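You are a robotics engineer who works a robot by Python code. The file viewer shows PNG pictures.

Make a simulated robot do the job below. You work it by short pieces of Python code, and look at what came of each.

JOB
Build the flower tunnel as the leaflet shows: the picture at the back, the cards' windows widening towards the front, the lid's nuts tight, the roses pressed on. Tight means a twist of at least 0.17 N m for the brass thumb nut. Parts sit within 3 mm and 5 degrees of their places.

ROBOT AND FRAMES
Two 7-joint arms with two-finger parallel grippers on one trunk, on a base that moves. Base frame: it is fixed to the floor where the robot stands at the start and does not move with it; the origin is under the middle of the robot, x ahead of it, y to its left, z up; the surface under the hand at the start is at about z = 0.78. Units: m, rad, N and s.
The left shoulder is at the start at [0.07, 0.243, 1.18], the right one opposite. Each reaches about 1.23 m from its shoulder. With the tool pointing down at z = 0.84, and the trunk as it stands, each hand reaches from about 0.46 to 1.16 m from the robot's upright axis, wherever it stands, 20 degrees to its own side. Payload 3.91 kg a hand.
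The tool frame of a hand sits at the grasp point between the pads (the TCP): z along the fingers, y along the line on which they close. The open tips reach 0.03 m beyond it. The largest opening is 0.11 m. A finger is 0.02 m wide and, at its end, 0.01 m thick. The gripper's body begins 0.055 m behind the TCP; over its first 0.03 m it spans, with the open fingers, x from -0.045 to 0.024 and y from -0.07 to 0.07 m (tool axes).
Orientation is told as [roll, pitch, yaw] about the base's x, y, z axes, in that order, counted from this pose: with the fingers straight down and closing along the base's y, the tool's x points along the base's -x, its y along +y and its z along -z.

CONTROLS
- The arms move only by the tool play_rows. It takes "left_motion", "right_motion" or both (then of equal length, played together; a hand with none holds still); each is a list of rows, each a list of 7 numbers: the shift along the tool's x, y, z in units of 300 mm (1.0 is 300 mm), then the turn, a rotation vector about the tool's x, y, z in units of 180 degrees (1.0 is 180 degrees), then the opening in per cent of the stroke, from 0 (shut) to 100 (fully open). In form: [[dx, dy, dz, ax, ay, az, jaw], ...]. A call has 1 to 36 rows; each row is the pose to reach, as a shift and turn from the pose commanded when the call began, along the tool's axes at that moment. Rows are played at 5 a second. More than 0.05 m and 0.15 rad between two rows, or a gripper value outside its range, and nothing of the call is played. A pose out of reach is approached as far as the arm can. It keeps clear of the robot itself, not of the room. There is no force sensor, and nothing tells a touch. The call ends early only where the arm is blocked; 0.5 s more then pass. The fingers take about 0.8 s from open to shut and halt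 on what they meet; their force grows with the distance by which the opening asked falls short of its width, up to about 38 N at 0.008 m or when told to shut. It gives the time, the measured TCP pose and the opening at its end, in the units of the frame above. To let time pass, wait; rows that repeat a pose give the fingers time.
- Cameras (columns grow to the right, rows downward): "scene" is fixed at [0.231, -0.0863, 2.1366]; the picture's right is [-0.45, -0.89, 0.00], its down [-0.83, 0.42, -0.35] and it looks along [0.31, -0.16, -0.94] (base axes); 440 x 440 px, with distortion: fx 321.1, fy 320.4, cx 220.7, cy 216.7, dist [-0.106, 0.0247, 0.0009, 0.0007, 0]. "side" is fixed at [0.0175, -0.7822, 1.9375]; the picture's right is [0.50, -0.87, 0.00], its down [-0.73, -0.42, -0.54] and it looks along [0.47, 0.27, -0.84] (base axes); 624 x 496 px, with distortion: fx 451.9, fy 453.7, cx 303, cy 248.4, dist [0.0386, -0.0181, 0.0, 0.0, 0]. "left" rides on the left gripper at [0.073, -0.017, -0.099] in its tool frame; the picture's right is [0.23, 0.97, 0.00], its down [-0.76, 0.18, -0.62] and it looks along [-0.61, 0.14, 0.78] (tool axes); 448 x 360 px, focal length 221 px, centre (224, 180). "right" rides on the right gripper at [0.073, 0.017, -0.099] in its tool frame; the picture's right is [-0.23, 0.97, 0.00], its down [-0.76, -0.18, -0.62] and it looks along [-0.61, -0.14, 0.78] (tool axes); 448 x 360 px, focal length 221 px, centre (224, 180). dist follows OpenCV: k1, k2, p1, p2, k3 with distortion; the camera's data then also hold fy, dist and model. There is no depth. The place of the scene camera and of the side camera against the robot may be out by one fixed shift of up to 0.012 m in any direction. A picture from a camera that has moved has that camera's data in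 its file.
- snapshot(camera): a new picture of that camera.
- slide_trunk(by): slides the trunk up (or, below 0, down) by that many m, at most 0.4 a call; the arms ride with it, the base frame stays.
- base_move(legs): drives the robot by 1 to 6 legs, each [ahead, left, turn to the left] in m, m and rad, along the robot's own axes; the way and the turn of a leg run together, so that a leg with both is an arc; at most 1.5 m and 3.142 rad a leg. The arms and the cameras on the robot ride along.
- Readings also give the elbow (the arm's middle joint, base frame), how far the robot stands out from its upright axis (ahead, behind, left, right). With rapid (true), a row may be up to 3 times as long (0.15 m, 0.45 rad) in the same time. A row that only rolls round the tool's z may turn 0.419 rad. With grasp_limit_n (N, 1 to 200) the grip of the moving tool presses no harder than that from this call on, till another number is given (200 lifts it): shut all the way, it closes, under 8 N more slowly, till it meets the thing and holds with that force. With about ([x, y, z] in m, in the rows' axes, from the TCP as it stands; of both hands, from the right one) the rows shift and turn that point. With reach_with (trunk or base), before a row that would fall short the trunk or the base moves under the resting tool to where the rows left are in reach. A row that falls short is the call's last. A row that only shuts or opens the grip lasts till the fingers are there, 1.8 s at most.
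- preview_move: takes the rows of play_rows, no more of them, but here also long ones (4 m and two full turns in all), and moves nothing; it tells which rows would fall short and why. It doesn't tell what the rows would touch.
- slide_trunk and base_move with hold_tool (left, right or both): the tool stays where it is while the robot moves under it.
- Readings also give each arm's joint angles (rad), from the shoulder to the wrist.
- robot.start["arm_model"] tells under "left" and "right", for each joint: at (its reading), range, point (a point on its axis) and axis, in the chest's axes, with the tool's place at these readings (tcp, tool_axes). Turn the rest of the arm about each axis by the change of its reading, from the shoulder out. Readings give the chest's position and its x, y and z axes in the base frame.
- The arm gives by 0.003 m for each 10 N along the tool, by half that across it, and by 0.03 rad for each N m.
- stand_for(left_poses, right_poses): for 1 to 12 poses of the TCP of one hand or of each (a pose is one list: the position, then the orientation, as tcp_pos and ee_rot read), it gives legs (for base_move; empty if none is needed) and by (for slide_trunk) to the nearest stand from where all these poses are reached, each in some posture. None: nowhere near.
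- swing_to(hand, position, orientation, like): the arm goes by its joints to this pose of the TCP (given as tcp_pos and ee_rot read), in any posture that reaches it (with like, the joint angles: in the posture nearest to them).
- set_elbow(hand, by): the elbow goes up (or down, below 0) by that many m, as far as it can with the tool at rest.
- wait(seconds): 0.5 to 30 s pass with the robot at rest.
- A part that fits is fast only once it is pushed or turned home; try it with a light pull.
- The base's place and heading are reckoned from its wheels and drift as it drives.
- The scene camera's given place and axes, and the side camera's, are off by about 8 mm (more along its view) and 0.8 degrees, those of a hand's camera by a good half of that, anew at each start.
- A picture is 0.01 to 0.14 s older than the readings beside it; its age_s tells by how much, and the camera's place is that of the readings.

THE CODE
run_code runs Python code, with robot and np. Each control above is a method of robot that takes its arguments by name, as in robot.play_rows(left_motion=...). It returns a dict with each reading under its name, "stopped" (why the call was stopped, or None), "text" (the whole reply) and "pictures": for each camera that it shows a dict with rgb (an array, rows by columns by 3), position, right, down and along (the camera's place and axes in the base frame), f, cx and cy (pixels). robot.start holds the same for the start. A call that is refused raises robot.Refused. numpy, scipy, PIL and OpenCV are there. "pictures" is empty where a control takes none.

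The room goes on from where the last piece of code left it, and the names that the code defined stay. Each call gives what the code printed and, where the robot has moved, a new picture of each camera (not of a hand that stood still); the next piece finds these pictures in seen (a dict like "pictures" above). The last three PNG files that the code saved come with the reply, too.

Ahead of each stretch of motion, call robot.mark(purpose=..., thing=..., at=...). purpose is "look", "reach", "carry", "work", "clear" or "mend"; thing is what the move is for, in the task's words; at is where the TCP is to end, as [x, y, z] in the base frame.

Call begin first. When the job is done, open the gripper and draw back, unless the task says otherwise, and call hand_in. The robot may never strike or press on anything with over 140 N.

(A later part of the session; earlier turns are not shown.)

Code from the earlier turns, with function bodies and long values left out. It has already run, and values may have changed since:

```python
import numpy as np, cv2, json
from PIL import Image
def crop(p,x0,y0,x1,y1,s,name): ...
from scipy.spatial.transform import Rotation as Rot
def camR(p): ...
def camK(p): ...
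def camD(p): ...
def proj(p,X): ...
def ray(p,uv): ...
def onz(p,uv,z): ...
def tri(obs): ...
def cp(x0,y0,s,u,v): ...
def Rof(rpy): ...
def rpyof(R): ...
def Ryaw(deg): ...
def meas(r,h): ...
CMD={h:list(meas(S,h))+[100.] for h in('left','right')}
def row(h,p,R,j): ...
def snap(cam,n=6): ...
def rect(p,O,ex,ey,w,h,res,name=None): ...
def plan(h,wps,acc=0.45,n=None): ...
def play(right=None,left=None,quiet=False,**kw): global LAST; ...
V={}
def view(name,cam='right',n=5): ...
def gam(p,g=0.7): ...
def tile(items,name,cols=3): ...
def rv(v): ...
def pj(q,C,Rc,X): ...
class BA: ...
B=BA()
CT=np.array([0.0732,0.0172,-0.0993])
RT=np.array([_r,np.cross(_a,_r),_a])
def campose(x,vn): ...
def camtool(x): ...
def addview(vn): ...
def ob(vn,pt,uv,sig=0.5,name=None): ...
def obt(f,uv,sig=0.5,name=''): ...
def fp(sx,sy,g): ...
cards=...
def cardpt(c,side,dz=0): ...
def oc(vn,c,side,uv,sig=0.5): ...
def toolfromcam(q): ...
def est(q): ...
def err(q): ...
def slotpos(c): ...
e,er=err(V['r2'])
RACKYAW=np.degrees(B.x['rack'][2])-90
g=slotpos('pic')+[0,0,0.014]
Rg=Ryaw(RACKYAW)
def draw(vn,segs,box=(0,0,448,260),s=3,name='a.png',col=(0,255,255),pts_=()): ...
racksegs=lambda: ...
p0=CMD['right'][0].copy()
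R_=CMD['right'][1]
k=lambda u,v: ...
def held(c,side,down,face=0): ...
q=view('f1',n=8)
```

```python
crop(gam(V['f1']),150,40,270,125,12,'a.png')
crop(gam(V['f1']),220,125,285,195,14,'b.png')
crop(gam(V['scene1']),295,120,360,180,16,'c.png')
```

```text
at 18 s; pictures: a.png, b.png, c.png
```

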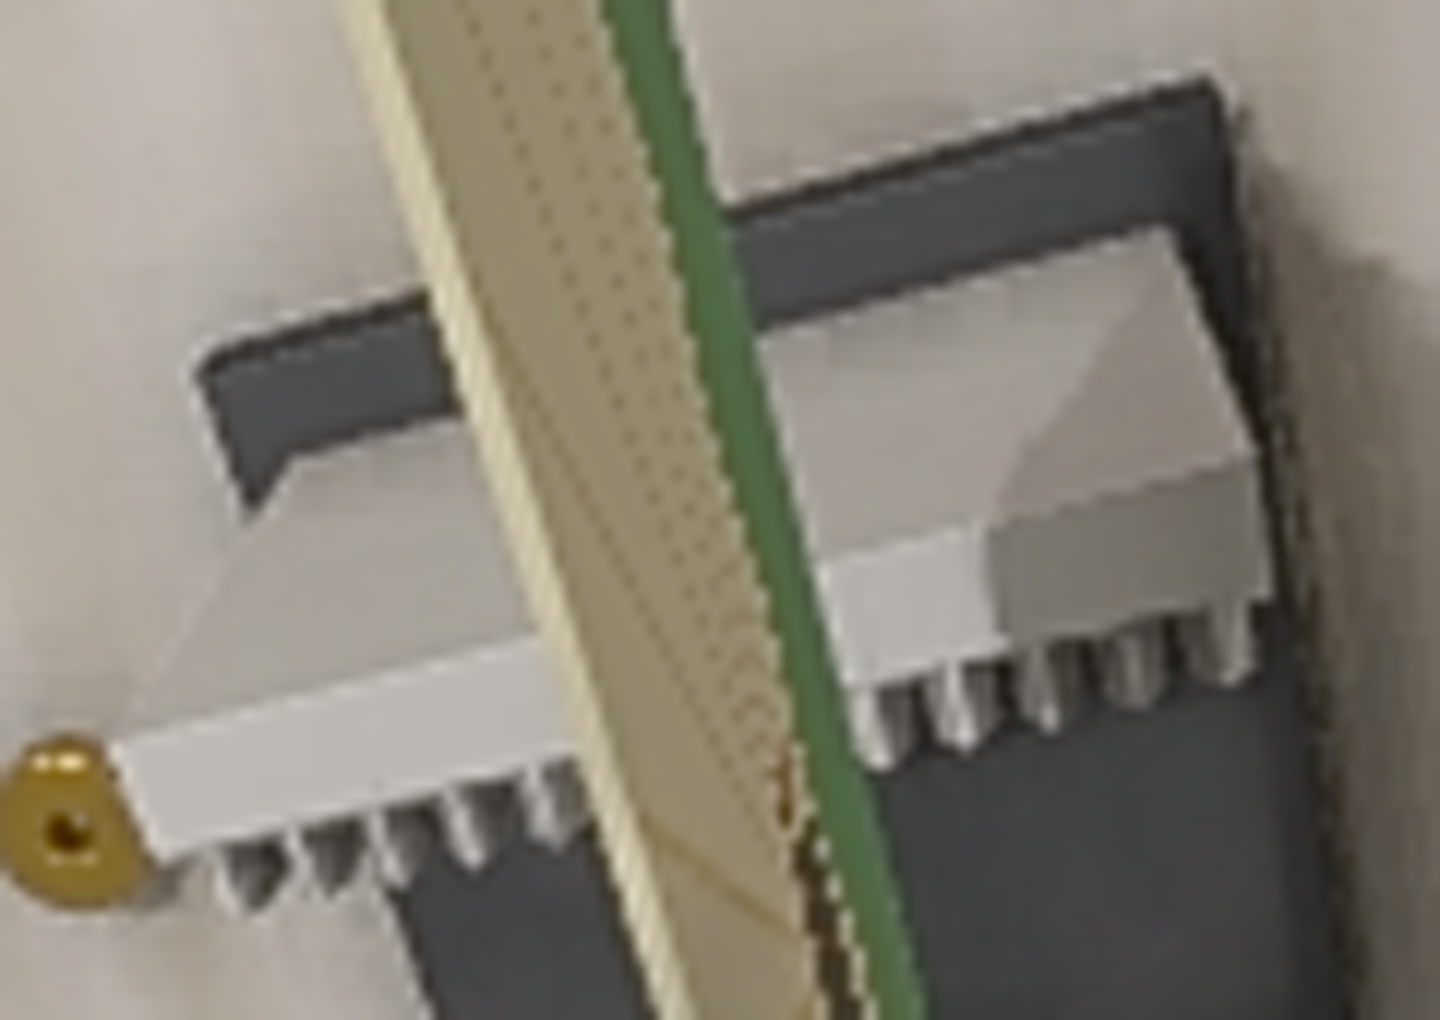

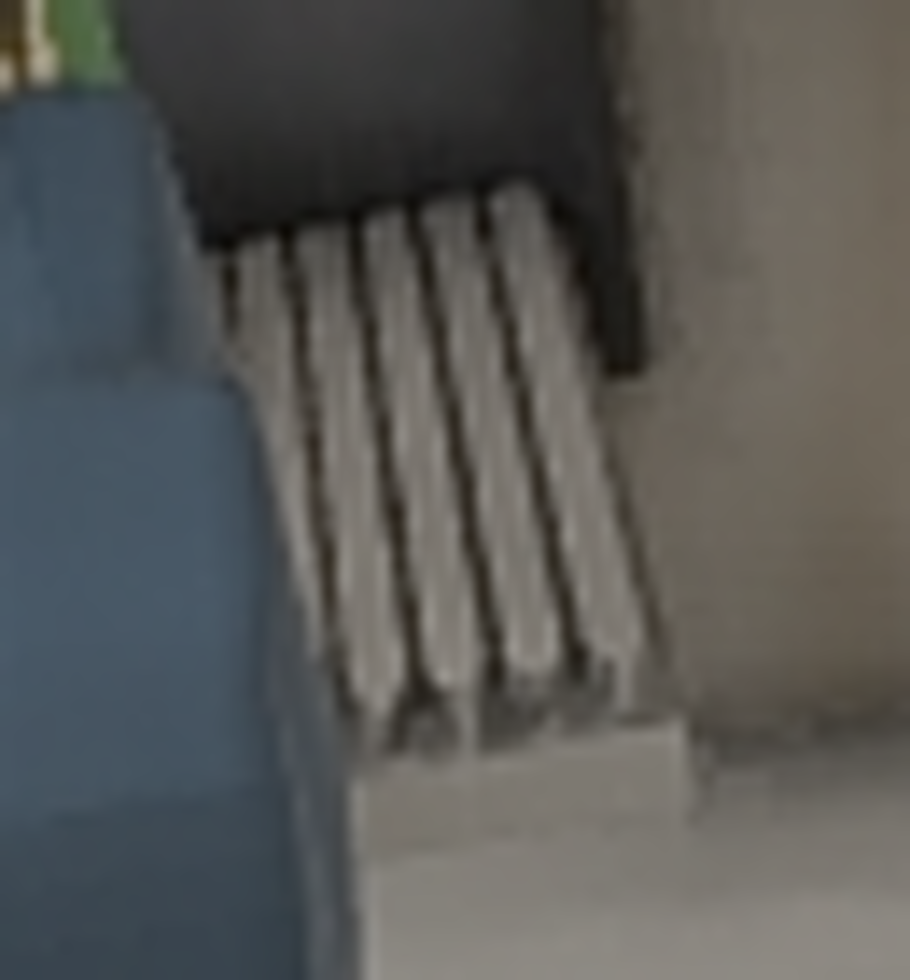

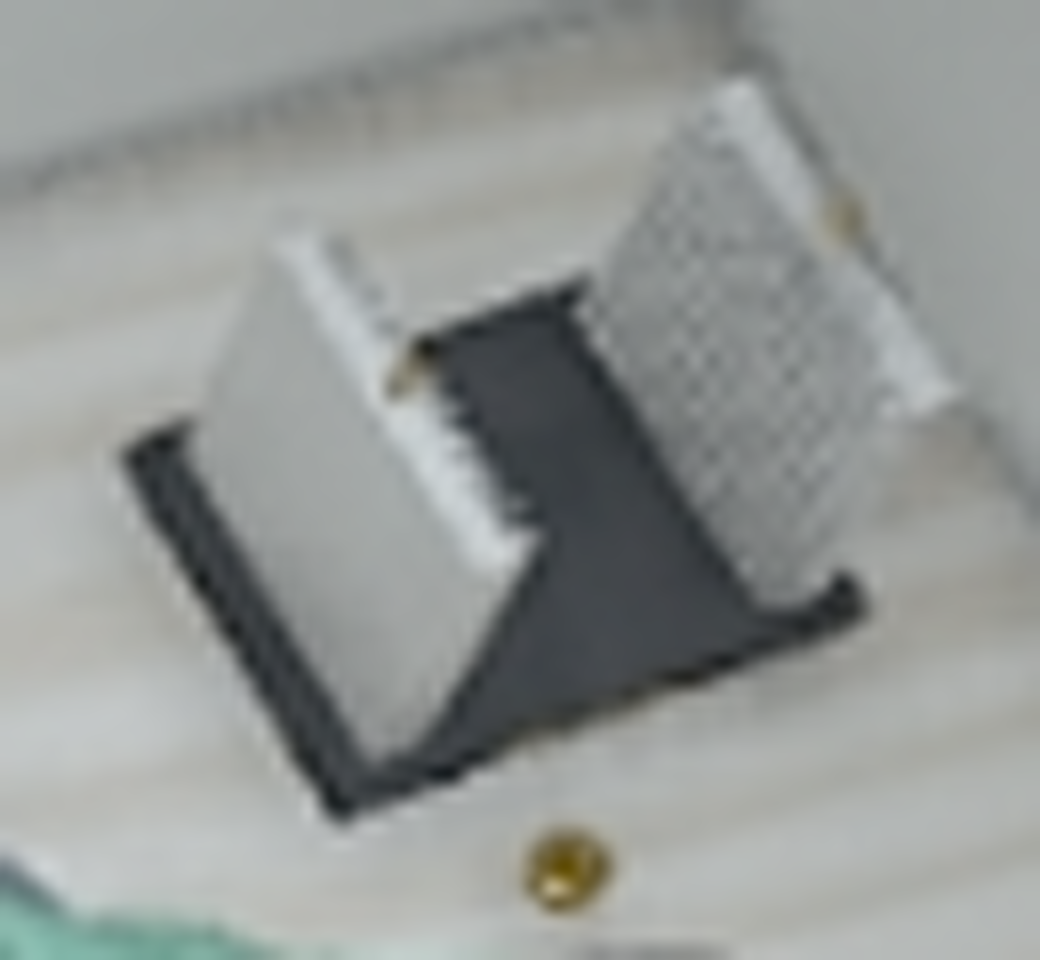

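```python
B.par('F',[0.76,-0.935,np.radians(-4)])
B.par('Fd',[0.063,0.079,0.066,0.059,0.895,0.785,0.069,0.095,0.01],[0.01,0.01,0.002,0.003,0.02,0.02,0.01,0.01,0.001]) # Lw,wo,wi,wr,zt,zb,Lb,Wb,pitch
def fw(x,u,w,z):
    cx_,cy_,a=x['F'];return np.array([cx_+u*np.cos(a)-w*np.sin(a),cy_+u*np.sin(a)+w*np.cos(a),z])
def wallpt(su,sw,io,tb):
    def f(x):
        d=x['Fd'];return fw(x,su*d[0],sw*d[{'o':1,'i':2,'r':3}[io]],d[4 if tb=='t' else 5])
    return f
def basept(su,sw,dz=0): return lambda x:fw(x,su*x['Fd'][6],sw*x['Fd'][7],x['Fd'][5]+dz)
def ow(vn,k,lst,sig=0.4):
    for key,uv in lst: ob(vn,basept(*key[:2]) if key[2]=='B' else wallpt(key[0],key[1],key[2],key[3]),k(*uv),sig,name=str(key))
ow('f1',lambda u,v:cp(150,40,12,u,v),[((-1,1,'o','t'),(110,743)),((-1,1,'i','t'),(160,863)),((1,1,'o','t'),(1259,455)),((1,1,'i','t'),(1275,597)),((-1,1,'o','b'),(292,456)),((1,1,'o','b'),(1168,226)),((-1,1,'B'),(197,376)),((1,1,'B'),(1221,92))])
ow('f1',lambda u,v:cp(220,125,14,u,v),[((1,-1,'i','t'),(682,717)),((1,-1,'o','t'),(692,812)),((1,-1,'B'),(645,374))],0.5)
ow('side0',lambda u,v:cp(425,235,10,u,v),[((1,1,'o','t'),(487,137)),((1,1,'i','t'),(527,158)),((-1,1,'o','t'),(300,468)),((1,-1,'o','t'),(1083,428)),((1,-1,'i','t'),(1035,405)),((-1,-1,'o','t'),(926,787)),((-1,-1,'i','t'),(877,757)),((-1,1,'B'),(129,668)),((1,1,'B'),(332,303)),((-1,1,'o','b'),(196,657)),((-1,-1,'o','b'),(765,962))],0.6)
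ow('scene1',lambda u,v:cp(295,120,16,u,v),[((1,1,'B'),(120,457)),((-1,1,'o','t'),(492,585)),((1,1,'o','t'),(272,240)),((1,-1,'o','t'),(750,75)),((-1,-1,'o','t'),(958,395)),((-1,1,'o','b'),(370,768))],0.7)
B.par('nutR',[0.655,-0.89,0.785]);ob('f1','nutR',cp(150,40,12,66,832),0.4);ob('side0','nutR',cp(425,235,10,256,883),0.5);ob('scene1','nutR',cp(295,120,16,570,862),0.6)
ob('f1','holeL',cp(40,0,5,67,504),0.6)
B.solve();B.show('m_right','F','Fd','cardH','h_pic','n_f1','nutR','holeL','studL','studR')
def framesegs(x=None,ribs=True):
    x=x or B.x;S_=[];d=x['Fd']
    for sw in(1,-1):
        c=[wallpt(-1,sw,'o','t'),wallpt(1,sw,'o','t'),wallpt(1,sw,'i','t'),wallpt(-1,sw,'i','t')]
        S_+=[(c[i](x),c[(i+1)%4](x)) for i in range(4)]
        for su in(1,-1): S_.append((wallpt(su,sw,'o','t')(x),wallpt(su,sw,'o','b')(x)))
        if ribs:
            for i in range(12):
                u=(i-5.5)*d[8];S_.append((fw(x,u,sw*d[2],d[4]),fw(x,u,sw*d[3],d[4])))
                if sw<0: S_.append((fw(x,u,sw*d[3],d[4]-0.012),fw(x,u,sw*d[3],d[5])))
    c=[basept(-1,1),basept(1,1),basept(1,-1),basept(-1,-1)];S_+=[(c[i](x),c[(i+1)%4](x)) for i in range(4)]
    return S_
im=draw('f1',framesegs(),box=(145,35,285,195),s=8)
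```

```text
it 4 rms 0.51 n 274
m_right [ 0.00165  0.00615 -0.00393  0.00533  0.00148 -0.00332] +- [0.00199 0.00176 0.00189 0.00034 0.00046 0.0009 ]
F [ 0.75893 -0.93904 -0.07522] +- [0.00066 0.00092 0.00287]
Fd [0.06027 0.08135 0.06789 0.059   0.90226 0.79045 0.06958 0.09445 0.01   ] +- [0.00034 0.00044 0.00045 0.003   0.00164 0.00223 0.00053 0.00058 0.001  ]
cardH [0.10203] +- [0.00695]
h_pic [ 0.00069  0.01233 -0.0025  -0.00106 -0.00088] +- [0.00042 0.00175 0.00403 0.00489 0.00289]
n_f1 [ 0.00003 -0.00031  0.00023  0.       0.00006 -0.00006] +- [0.00115 0.00114 0.00116 0.0004  0.00039 0.00039]
nutR [ 0.64933 -0.89045  0.79138] +- [0.00107 0.00102 0.0024 ]
holeL [ 0.48295 -0.82285  0.78679] +- [0.0012  0.00101 0.00214]
studL [ 0.7645  -0.86501  0.91238] +- [0.00489 0.00237 0.00713]
studR [ 0.75497 -1.01329  0.9092 ] +- [0.00511 0.00301 0.00756]
at 18 s; pictures: a.png
```

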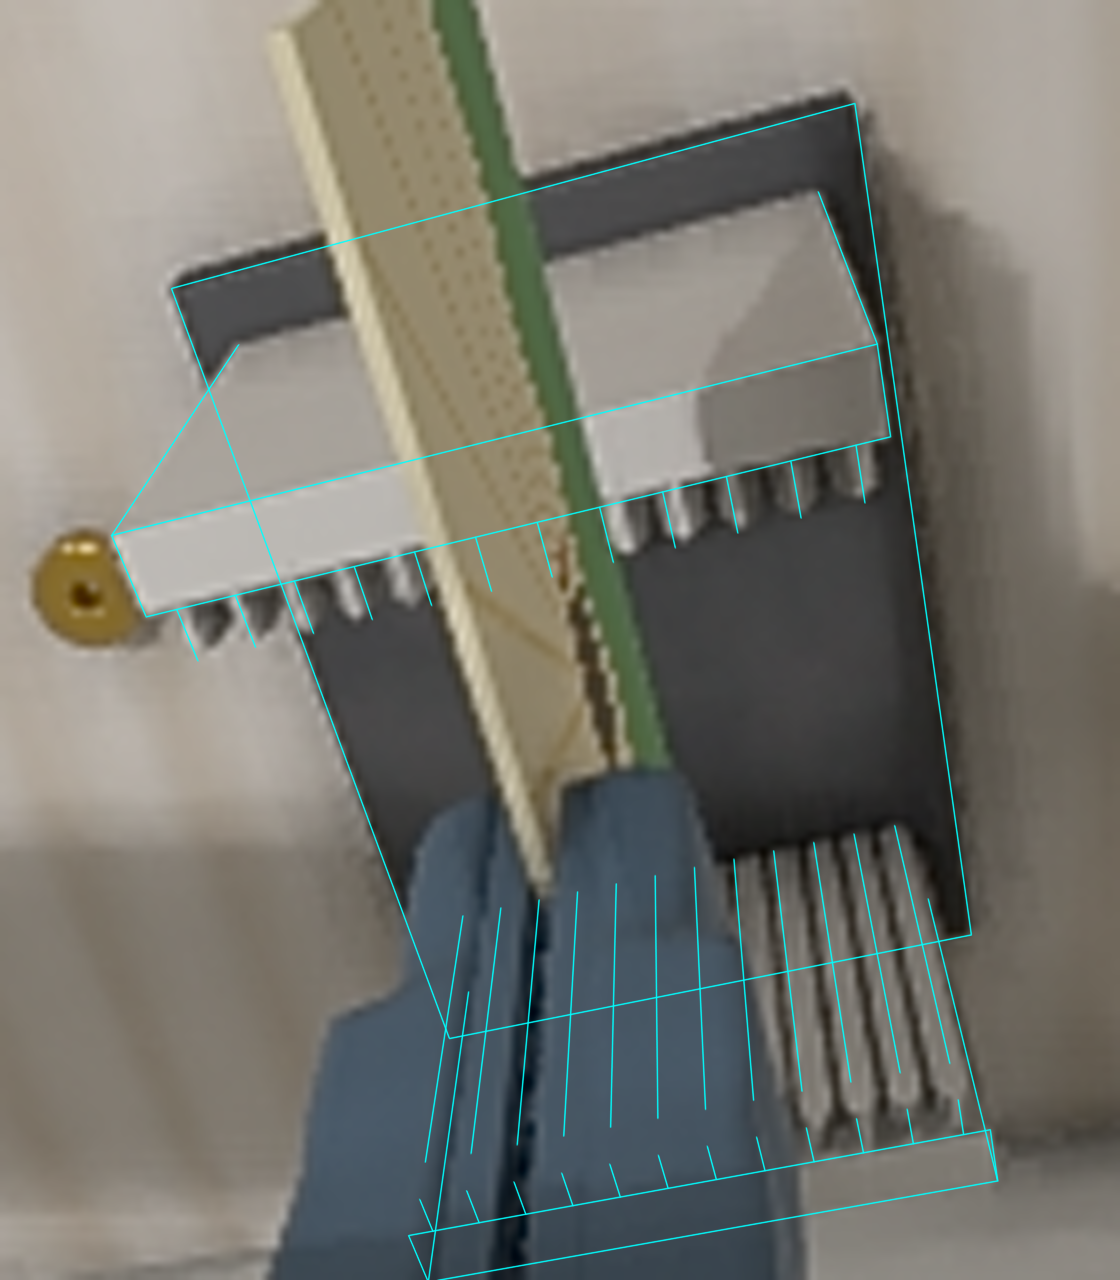

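```python
def obl(vn,fa,fb,uv,sig=0.3,name=''):
    addview(vn);uv=np.atleast_2d(np.array(uv,float))
    def f(x):
        a,b=pj(V[vn],*campose(x,vn),np.array([fa(x),fb(x)]));d=(b-a)/np.linalg.norm(b-a)
        return ((uv[:,0]-a[0])*d[1]-(uv[:,1]-a[1])*d[0])/sig
    B.obs.append((f'{vn}:L{name}',f))
def groove(i,sw,z): return lambda x:fw(x,(i-5.5)*x['Fd'][8],sw*x['Fd'][3],z)
k=lambda u,v:cp(220,125,14,u,v)
B.x['Fd'][8]=0.009
for i,a,b in[(10,(571,640),(485,220)),(9,(488,655),(417,228)),(8,(415,670),(357,238)),(7,(340,680),(290,250))]:
    obl('f1',groove(i,-1,0.8),groove(i,-1,0.89),[k(*a),k(*b)],name=f'g{i}')
B.solve();B.show('F','Fd')
im=draw('f1',framesegs(),box=(145,35,285,195),s=8)
```

```text
it 8 rms 0.94 n 282
  big f1:Lg10 [-2.7 -2. ]
  big f1:Lg8 [4.7 4.4]
  big f1:Lg7 [8.9 6.4]
F [ 0.7592  -0.9388  -0.07046] +- [0.00065 0.00092 0.00286]
Fd [0.05996 0.08125 0.06786 0.06922 0.90338 0.79211 0.06919 0.09429 0.01117] +- [0.00034 0.00044 0.00045 0.00268 0.00163 0.00221 0.00053 0.00057 0.00013]
at 18 s; pictures: a.png
```

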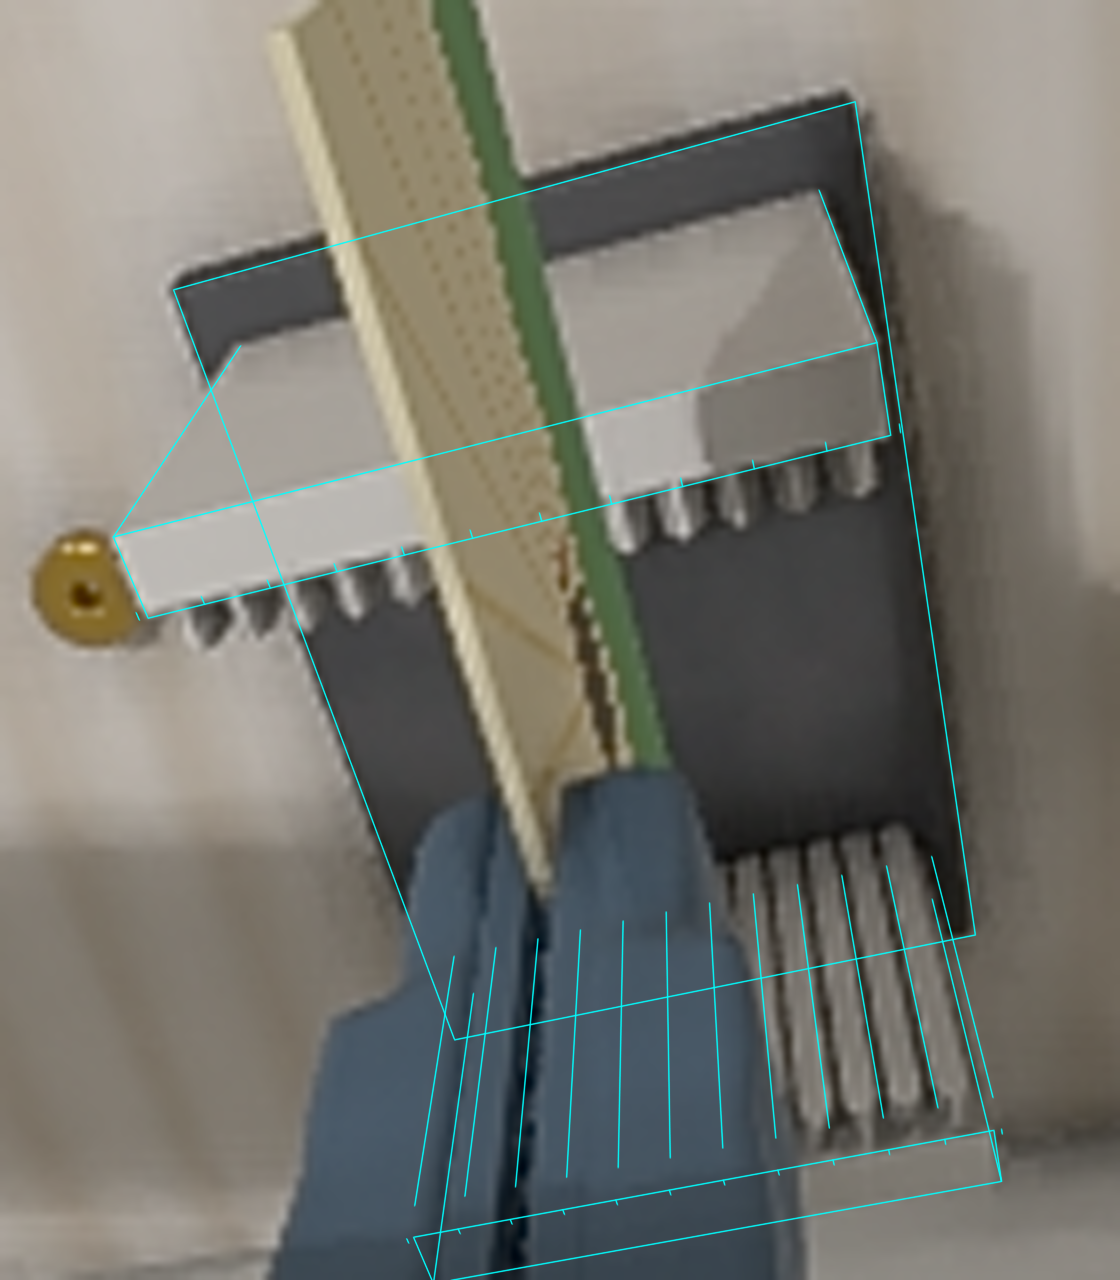

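```python
B.obs=[o for o in B.obs if not o[0].startswith('f1:Lg')]
B.x['Fd'][8]=0.009;B.x['Fd'][3]=0.06
for i,a,b in[(11,(571,640),(485,220)),(10,(488,655),(417,228)),(9,(415,670),(357,238)),(8,(340,680),(290,250))]:
    obl('f1',groove(i,-1,0.8),groove(i,-1,0.89),[k(*a),k(*b)],name=f'g{i}')
obl('f1',wallpt(-1,-1,'r','b'),wallpt(1,-1,'r','b'),[k(515,183),k(385,207),k(260,233)],0.5,name='ribfoot')
B.solve();B.show('F','Fd')
im=draw('f1',framesegs(),box=(145,35,285,195),s=8)
def slotxy(i,z,x=None): x=x or B.x;return fw(x,(i-5.5)*x['Fd'][8],0,z)
print(slotxy(11,1.04))
```

```text
it 4 rms 0.51 n 285
F [ 0.7589  -0.93905 -0.07457] +- [0.00064 0.00092 0.00279]
Fd [0.06024 0.08134 0.0679  0.0587  0.90235 0.79048 0.06955 0.09444 0.00902] +- [0.00034 0.00044 0.00044 0.00084 0.00163 0.0022  0.00053 0.00058 0.00009]
[ 0.8084 -0.9427  1.04  ]
at 18 s; pictures: a.png
```

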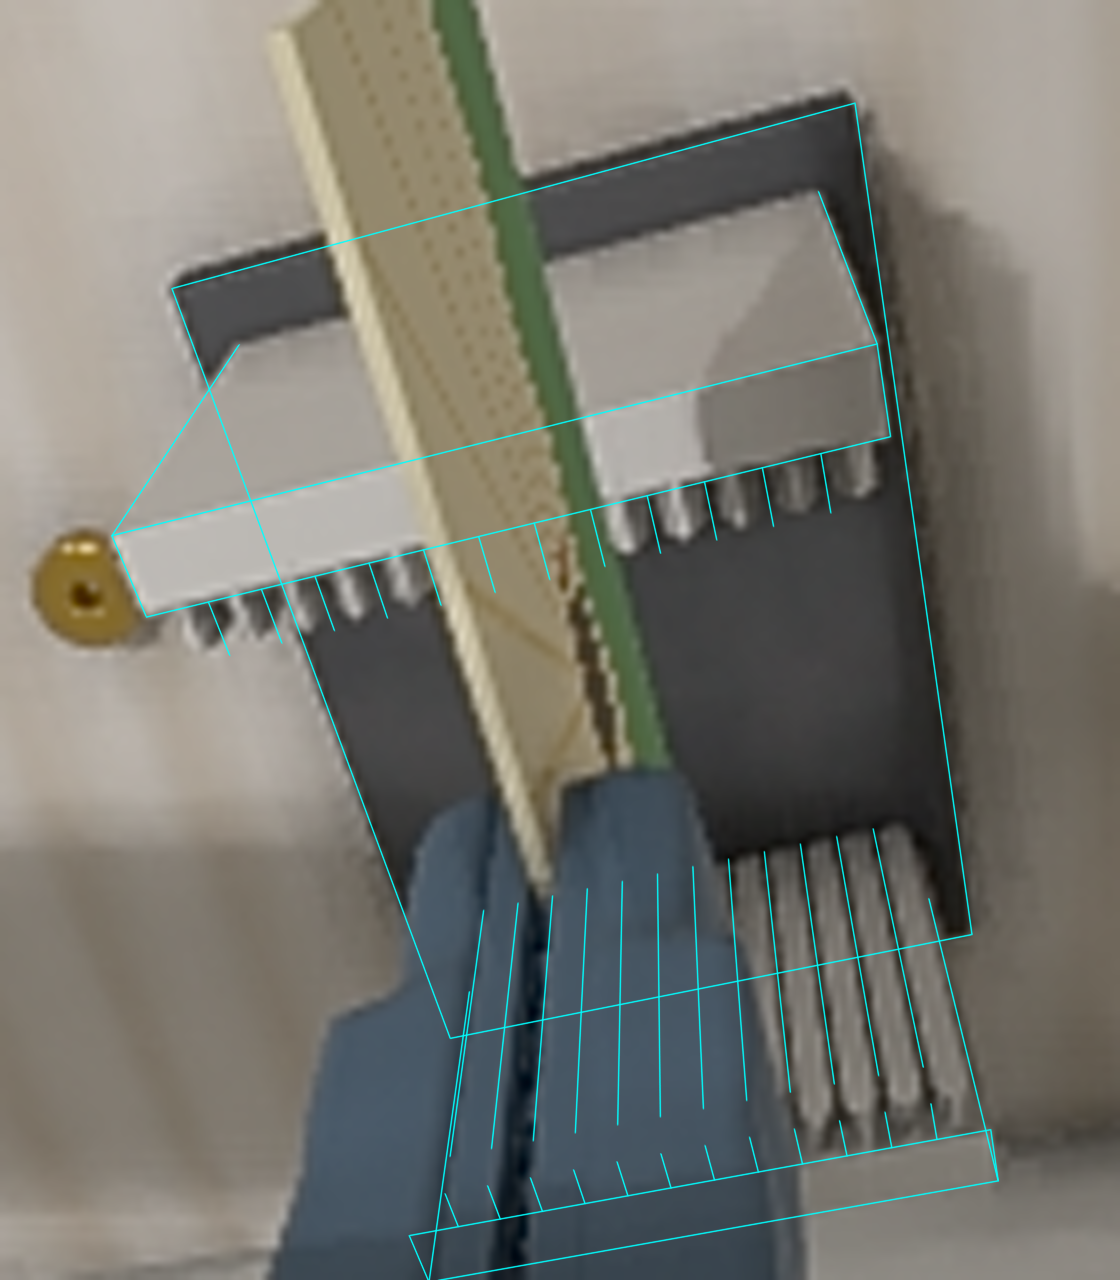

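```python
e,er=err(V['f1'])
FY=np.degrees(B.x['F'][2])-90
g=slotxy(11,1.04)-Ryaw(FY)@np.array([B.x['h_pic'][0],0,0])
r=play(right=plan('right',[dict(p=g-e+[0,0,0.012],yaw=FY,v=0.15,r=0.02),dict(p=g-e,v=0.08)]))
q=view('f2',n=8);print(g,toolfromcam(q)[0],err(q))
im=draw('f2',framesegs(),box=(70,0,280,220),s=6)
crop(gam(q),70,0,280,220,6,'b.png')
```

```text
right rows 5 t 19.6 pos [ 0.8075 -0.9436  1.0419] err mm [-1.   1.5  3.1] roterr deg [-0.05  0.06  0.08] gap 0.0003 q [1.545, 1.052, -1.318, 0.618, -1.768, 1.688, -1.946] elbow [0.3694, -0.6962, 1.1839] chest [0.0071, -0.0011, 1.1811]
[ 0.8083 -0.9434  1.04  ] [ 0.8069 -0.9425  1.0419] (array([-0.0013,  0.0022,  0.0031]), array([-0.0023,  0.0013,  0.0013]))
at 20 s; pictures: scene, right, side, a.png, b.png
```

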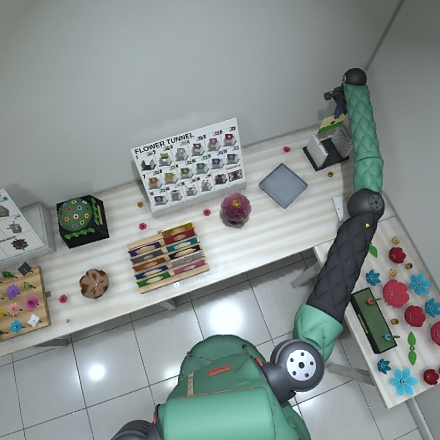

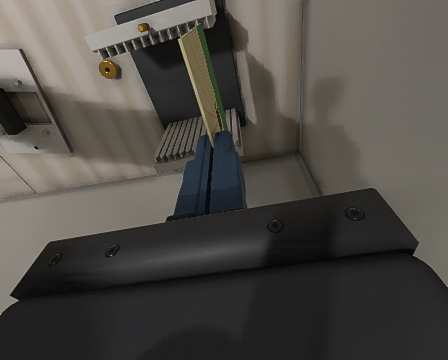

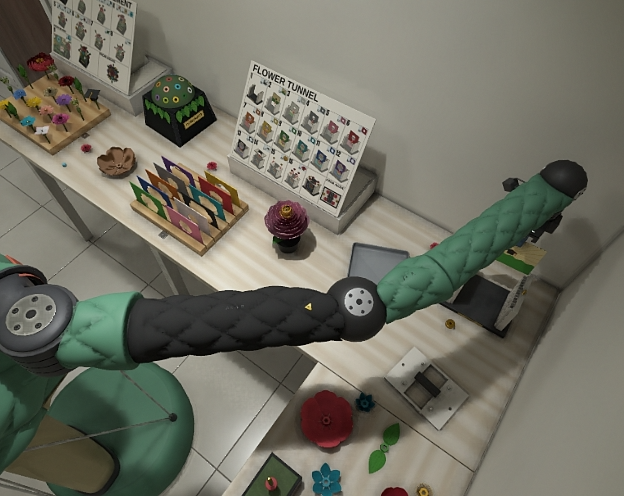

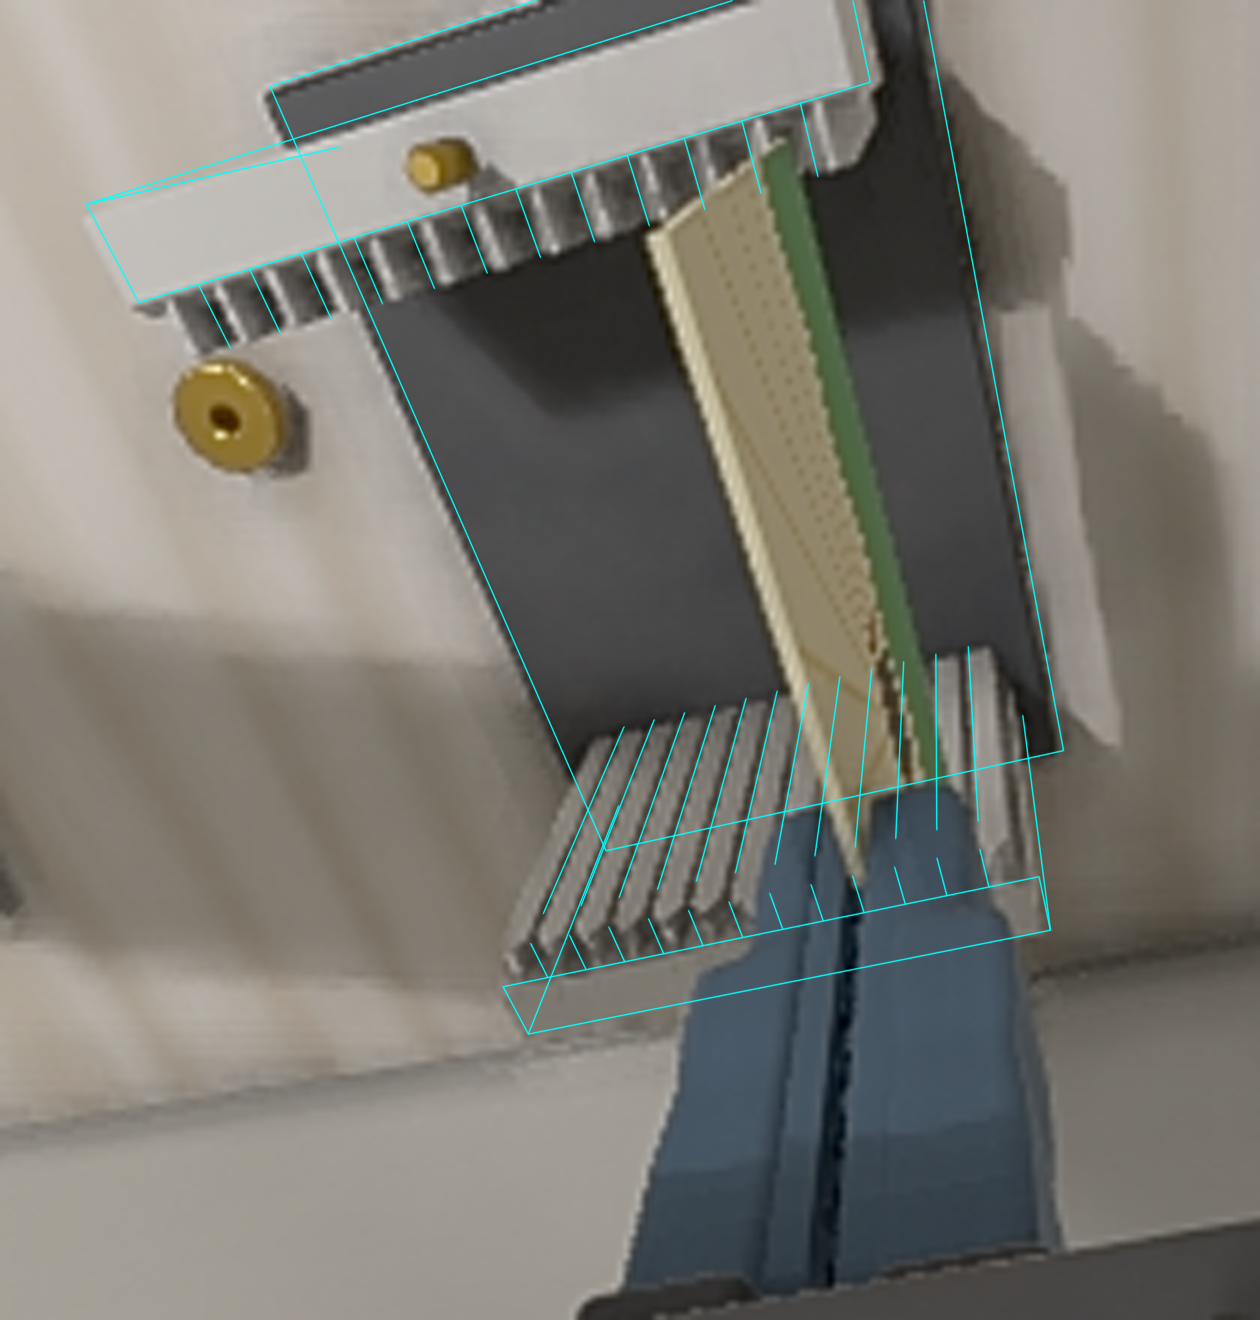

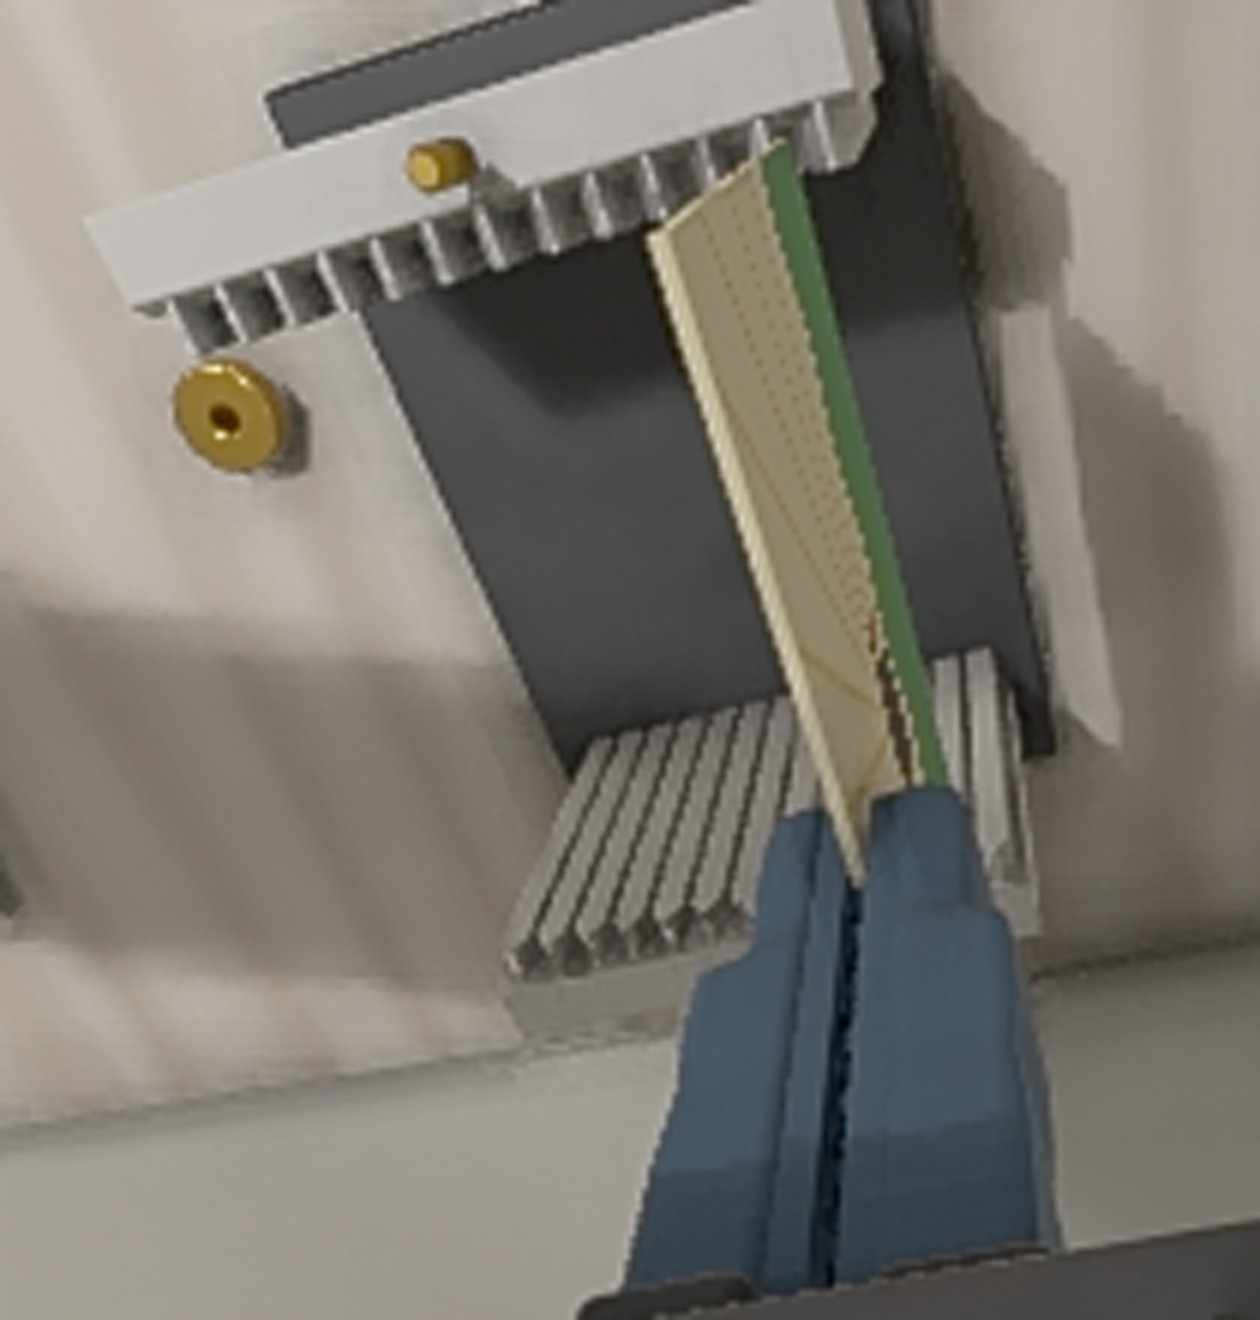

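```python
from scipy.ndimage import map_coordinates,gaussian_filter1d
def mkmask(polys,grow=2):
    m=np.zeros((360,448),np.uint8)
    for p in polys: cv2.fillPoly(m,[np.round(np.array(p)).astype(np.int32)],1)
    return cv2.dilate(m,np.ones((2*grow+1,2*grow+1),np.uint8))>0
BODY=[(0,300),(10,292),(48,240),(166,220),(170,214),(248,207),(372,186),(420,245),(448,262),(448,360),(0,360)]
FSHUT=[(173,216),(183,162),(194,158),(197,137),(228,130),(233,150),(239,153),(248,210)]
CARD=[(176,38),(202,21),(229,132),(212,147)]
MCARD=mkmask([BODY,FSHUT,CARD])
def edgepts(vn,A,Bp,kind,mask,rng=3.,step=3.,thr=2.5,x=None,chan=None):
    q=V[vn];x=x or B.x;C,Rc=campose(x,vn)
    if min((A-C)@Rc[2],(Bp-C)@Rc[2])<0.02: return np.zeros((0,2))
    a,b=pj(q,C,Rc,np.array([A,Bp]));L=np.linalg.norm(b-a)
    if L<1.5: return np.zeros((0,2))
    d=(b-a)/L;nn=np.array([-d[1],d[0]]);g=q['f32'].mean(2) if chan is None else q['f32']@np.array(chan,float)
    k=max(1,int(L/step));out=[];s=np.arange(-rng-2.5,rng+2.51,0.1);hw=min(step,L)/2
    for t in (np.arange(k)+.5)/k*L:
        c=a+d*t
        e=np.array([c+nn*(rng*0.5+1),c-nn*(rng*0.5+1),c])
        if e[:,0].min()<2 or e[:,1].min()<2 or e[:,0].max()>g.shape[1]-3 or e[:,1].max()>g.shape[0]-3: continue
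        if mask is not None and mask[np.round(e[:,1]).astype(int),np.round(e[:,0]).astype(int)].any(): continue
        PP=c+s[:,None,None]*nn+np.linspace(-hw,hw,5)[None,:,None]*d
        pr=map_coordinates(g,[PP[...,1],PP[...,0]],order=1,mode='nearest').mean(1)
        if kind in('+','-','s'):
            rr=gaussian_filter1d(pr,5,order=1)*10;rr={'+':rr,'-':-rr,'s':np.abs(rr)}[kind]
        else:
            rr=gaussian_filter1d(pr,6,order=2)*100;rr=rr if kind=='dark' else -rr
        ok=np.abs(s)<=rng;i=np.argmax(np.where(ok,rr,-1e9))
        if rr[i]<thr or abs(s[i])>rng-0.15: continue
        out.append(c+nn*s[i])
    return np.array(out).reshape(-1,2)
def fpt(fu,fwid,fz): return lambda x:fw(x,fu(x['Fd']),fwid(x['Fd']),fz(x['Fd']))
def frameedges(nfree=12,cap=None):
    E=[];zt=lambda d:d[4];zb=lambda d:d[5]
    def seg(n,u0,w0,z0,u1,w1,z1,kind): E.append((n,fpt(u0,w0,z0),fpt(u1,w1,z1),kind))
    seg('no',lambda d:-d[0]+.002,lambda d:d[1],zt,lambda d:d[0]-.002,lambda d:d[1],zt,'s')
    for i in range(12):
        seg(f'ni{i}',lambda d,i=i:(i-5.5)*d[8]-.002,lambda d:d[2],zt,lambda d,i=i:(i-5.5)*d[8]+.002,lambda d:d[2],zt,'s') if i<nfree else 0
    seg('nf',lambda d:-d[0],lambda d:d[1]-.002,zt,lambda d:-d[0],lambda d:d[2]+.002,zt,'s')
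    seg('nb',lambda d:d[0],lambda d:d[1]-.002,zt,lambda d:d[0],lambda d:d[2]+.002,zt,'s')
    for i in range(13):
        if i<nfree or nfree==12: seg(f'ridge{i}',lambda d,i=i:(i-6)*d[8],lambda d:d[2]-.0012,lambda d:d[4]-.001,lambda d,i=i:(i-6)*d[8],lambda d:d[3]+.003,lambda d:d[4]-.001,'bright')
    for i in range(nfree): seg(f'gr{i}',lambda d,i=i:(i-5.5)*d[8],lambda d:-d[3],lambda d:d[5]+.008,lambda d,i=i:(i-5.5)*d[8],lambda d:-d[3],lambda d:d[4]-.018,'dark')
    for i in range(nfree): seg(f'foot{i}',lambda d,i=i:(i-6)*d[8]-.0025,lambda d:-d[3],zb,lambda d,i=i:(i-6)*d[8]+.0025,lambda d:-d[3],zb,'s')
    seg('bl',lambda d:-d[6]+.004,lambda d:d[7],zb,lambda d:d[6]-.004,lambda d:d[7],zb,'s')
    seg('bf',lambda d:-d[6],lambda d:d[7]-.003,zb,lambda d:-d[6],lambda d:-d[3],zb,'s')
    return E
def addedges(vn,E,mask,rng,sig=0.35,tag='E',**kw):
    B.obs=[o for o in B.obs if not o[0].startswith(f'{vn}:L{tag}')];addview(vn);allp=[]
    for n,fa,fb,kind in E:
        u=edgepts(vn,fa(B.x),fb(B.x),kind,mask,rng,**kw)
        if len(u): obl(vn,fa,fb,u,sig*max(1,(len(u)/3)**0.5),name=tag+n);allp+=list(u)
    return np.array(allp)
k=lambda u,v:cp(70,0,6,u,v)
ow('f2',k,[((-1,1,'o','t'),(83,219)),((-1,1,'i','t'),(133,309)),((1,1,'i','t'),(854,88)),((-1,1,'B'),(264,97)),((1,-1,'B'),(1055,752)),((1,-1,'o','t'),(1040,935))],0.5)
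ob('f2','nutR',k(225,419),0.4)
B.par('stud',[0.0745,0.918],[0.003,0.01])
def studpt(sw): return lambda x:fw(x,0,sw*x['stud'][0],x['stud'][1])
ob('f2',studpt(1),k(424,170),0.4,name='studtop')
for n in list(B.pr):
    if n.startswith('n_'): B.pr[n]=(np.zeros(6),np.array([0.002]*3+[0.0009]*3))
def addview(vn):
    if V[vn]['cam']=='right': B.par('n_'+vn,np.zeros(6),[0.002]*3+[0.0009]*3)
B.solve()
def nearwallpoly(vn):
    x=B.x;return pj(V[vn],*campose(x,vn),np.array([wallpt(-1,1,'o','t')(x),wallpt(1,1,'o','t')(x),wallpt(1,1,'r','t')(x),wallpt(-1,1,'r','t')(x)]))
def fitframe_edges(vn,nfree,rng,mask=MCARD):
    E=frameedges(nfree)
    if vn=='f1': E=[e for e in E if not e[0].startswith(('no','bl','ridge'))]
    near=[e for e in E if e[0][0]=='n' or e[0].startswith('ridge')];far=[e for e in E if e not in near]
    a=addedges(vn,near,mask,rng,tag='En');b=addedges(vn,far,mask|mkmask([nearwallpoly(vn)],1),rng,tag='Ef')
    return np.vstack([a.reshape(-1,2),b.reshape(-1,2)])
for rng in(2.,1.3):
    pp={vn:fitframe_edges(vn,12,rng) for vn in('f1','f2')};B.solve()
B.show('m_right','F','Fd','stud','cardH','h_pic','nutR')
for vn in('r1','r2','r3','r5','f1','f2'):
    q=V[vn];p,R=toolfromcam(q);print(vn,'n',B.x['n_'+vn]*1e3,'reading-cam',Rot.from_matrix(q['Rt']@R.T).as_rotvec()*1e3,(q['tcp']-p)*1e3)
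def dots(im,pp,box,s,name):
    for u in pp: cv2.circle(im,tuple(map(int,((u-box[:2]+.5)*s-.5)*16)),30,(255,0,0),-1,cv2.LINE_AA,4)
    Image.fromarray(im).save(name)
box=(70,0,280,200);dots(draw('f2',framesegs(),box=box,s=6,name=None),pp['f2'],box,6,'a.png')
```

```text
it 5 rms 0.51 n 301
it 3 rms 0.43 n 526
it 2 rms 0.43 n 518
m_right [ 0.00238  0.00715 -0.00522  0.00544  0.00136 -0.00361] +- [0.00213 0.00181 0.00186 0.00033 0.00048 0.00092]
F [ 0.75786 -0.93908 -0.07474] +- [0.00074 0.00094 0.00242]
Fd [0.06004 0.08112 0.0684  0.05974 0.90249 0.79107 0.06958 0.0946  0.00903] +- [0.00028 0.00039 0.00035 0.00045 0.0015  0.00204 0.0004  0.00047 0.00005]
stud [0.07409 0.91987] +- [0.00046 0.00179]
cardH [0.10247] +- [0.00697]
h_pic [ 0.00089  0.01271 -0.00298 -0.00107 -0.00075] +- [0.00046 0.00175 0.00404 0.00489 0.00289]
nutR [ 0.6484  -0.89115  0.79089] +- [0.00109 0.00098 0.00215]
r1 n [ 1.1476 -0.3185 -0.1422 -0.0865  0.5431  0.2729] reading-cam [ 0.8796 -0.3648  1.7379] [-0.5858 -0.5347 -0.4591]
r2 n [ 0.0749 -0.933   0.1625  0.5938  0.1574 -0.4986] reading-cam [ 1.1981 -0.3571  1.0674] [-0.4131 -0.6794 -0.8648]
r3 n [ 0.0945  0.5557  0.4286  0.2416 -0.5733  0.0298] reading-cam [ 0.7113 -0.8774  0.2585] [-0.5793 -2.5313  1.0369]
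r5 n [-0.36    1.1034 -0.2168 -0.8539 -0.0301  0.3069] reading-cam [-0.7434  0.539  -0.2278] [-1.8191 -2.5305  1.4465]
f1 n [-0.9186 -0.0051  0.7986 -0.9865 -0.0118 -0.6606] reading-cam [ 0.1422 -0.6674  1.2075] [-1.0185 -1.6779 -1.1627]
f2 n [ 0.5687 -0.6008 -0.9472  1.1168  0.2436  0.5039] reading-cam [ 2.3581 -0.432   0.0516] [ 0.5605 -1.1297  0.03  ]
at 20 s; pictures: a.png
```

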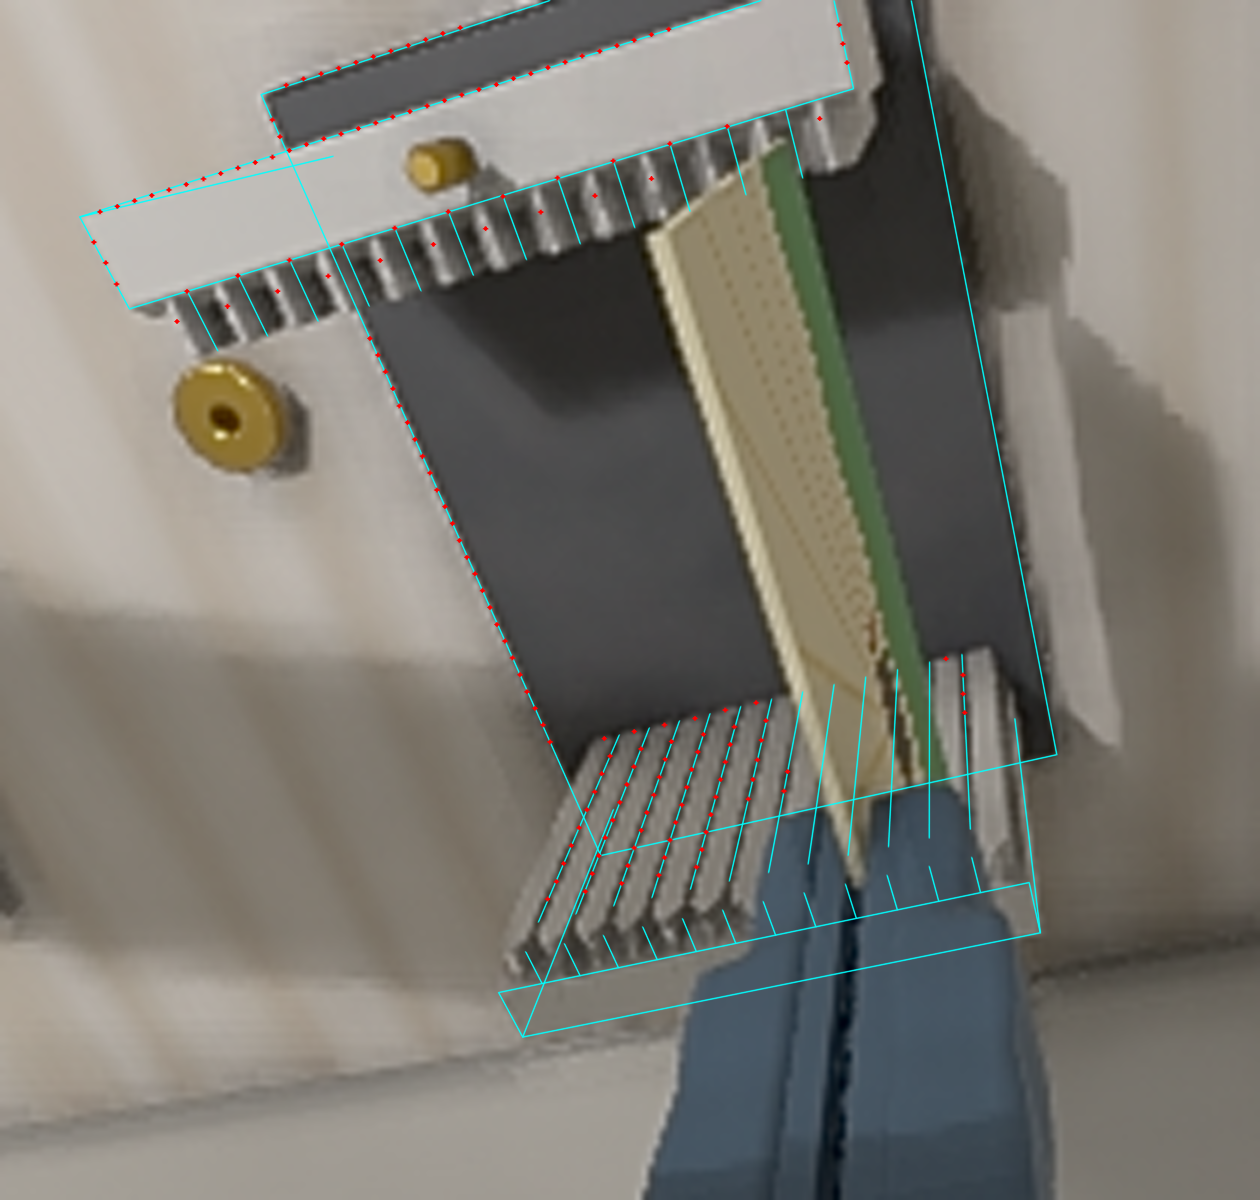

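```python
view('side2','side',8);view('scene2','scene',8)
def toolpose(x,vn):
    C,Rc=campose(x,vn);c,Rct=camtool(x);R=Rc.T@Rct;return C-R@c,R
def heldw(vn,c,side,down,face=0):
    f=held(c,side,down,face)
    def g(x): p,R=toolpose(x,vn);return p+R@f(x)
    return g
def cardsegs(vn,c):
    k=[heldw(vn,c,*a)(B.x) for a in((1,0),(1,1),(-1,1),(-1,0))];return [(k[i],k[(i+1)%4]) for i in range(4)]
draw('side2',cardsegs('f2','pic')+framesegs(ribs=False),box=(460,210,570,320),s=10,name='a.png')
crop(gam(V['side2']),460,210,570,320,10,'b.png')
draw('scene2',cardsegs('f2','pic')+framesegs(ribs=False),box=(295,95,365,175),s=12,name='c.png')
def tofr(X,x=None):
    x=x or B.x;cx_,cy_,a=x['F'];d=np.array(X)-[cx_,cy_,x['Fd'][4]];return np.array([d[0]*np.cos(a)+d[1]*np.sin(a),-d[0]*np.sin(a)+d[1]*np.cos(a),d[2]])
for a in((1,0),(1,1),(-1,1),(-1,0)): print(a,tofr(heldw('f2','pic',*a)(B.x))*1e3)
```

```text
(1, 0) [ 50.1774  66.4868 126.7371]
(1, 1) [50.2203 65.896  24.2648]
(-1, 1) [ 50.387  -63.9462  25.0108]
(-1, 0) [ 50.3441 -63.3554 127.4831]
at 20 s; pictures: a.png, b.png, c.png
```

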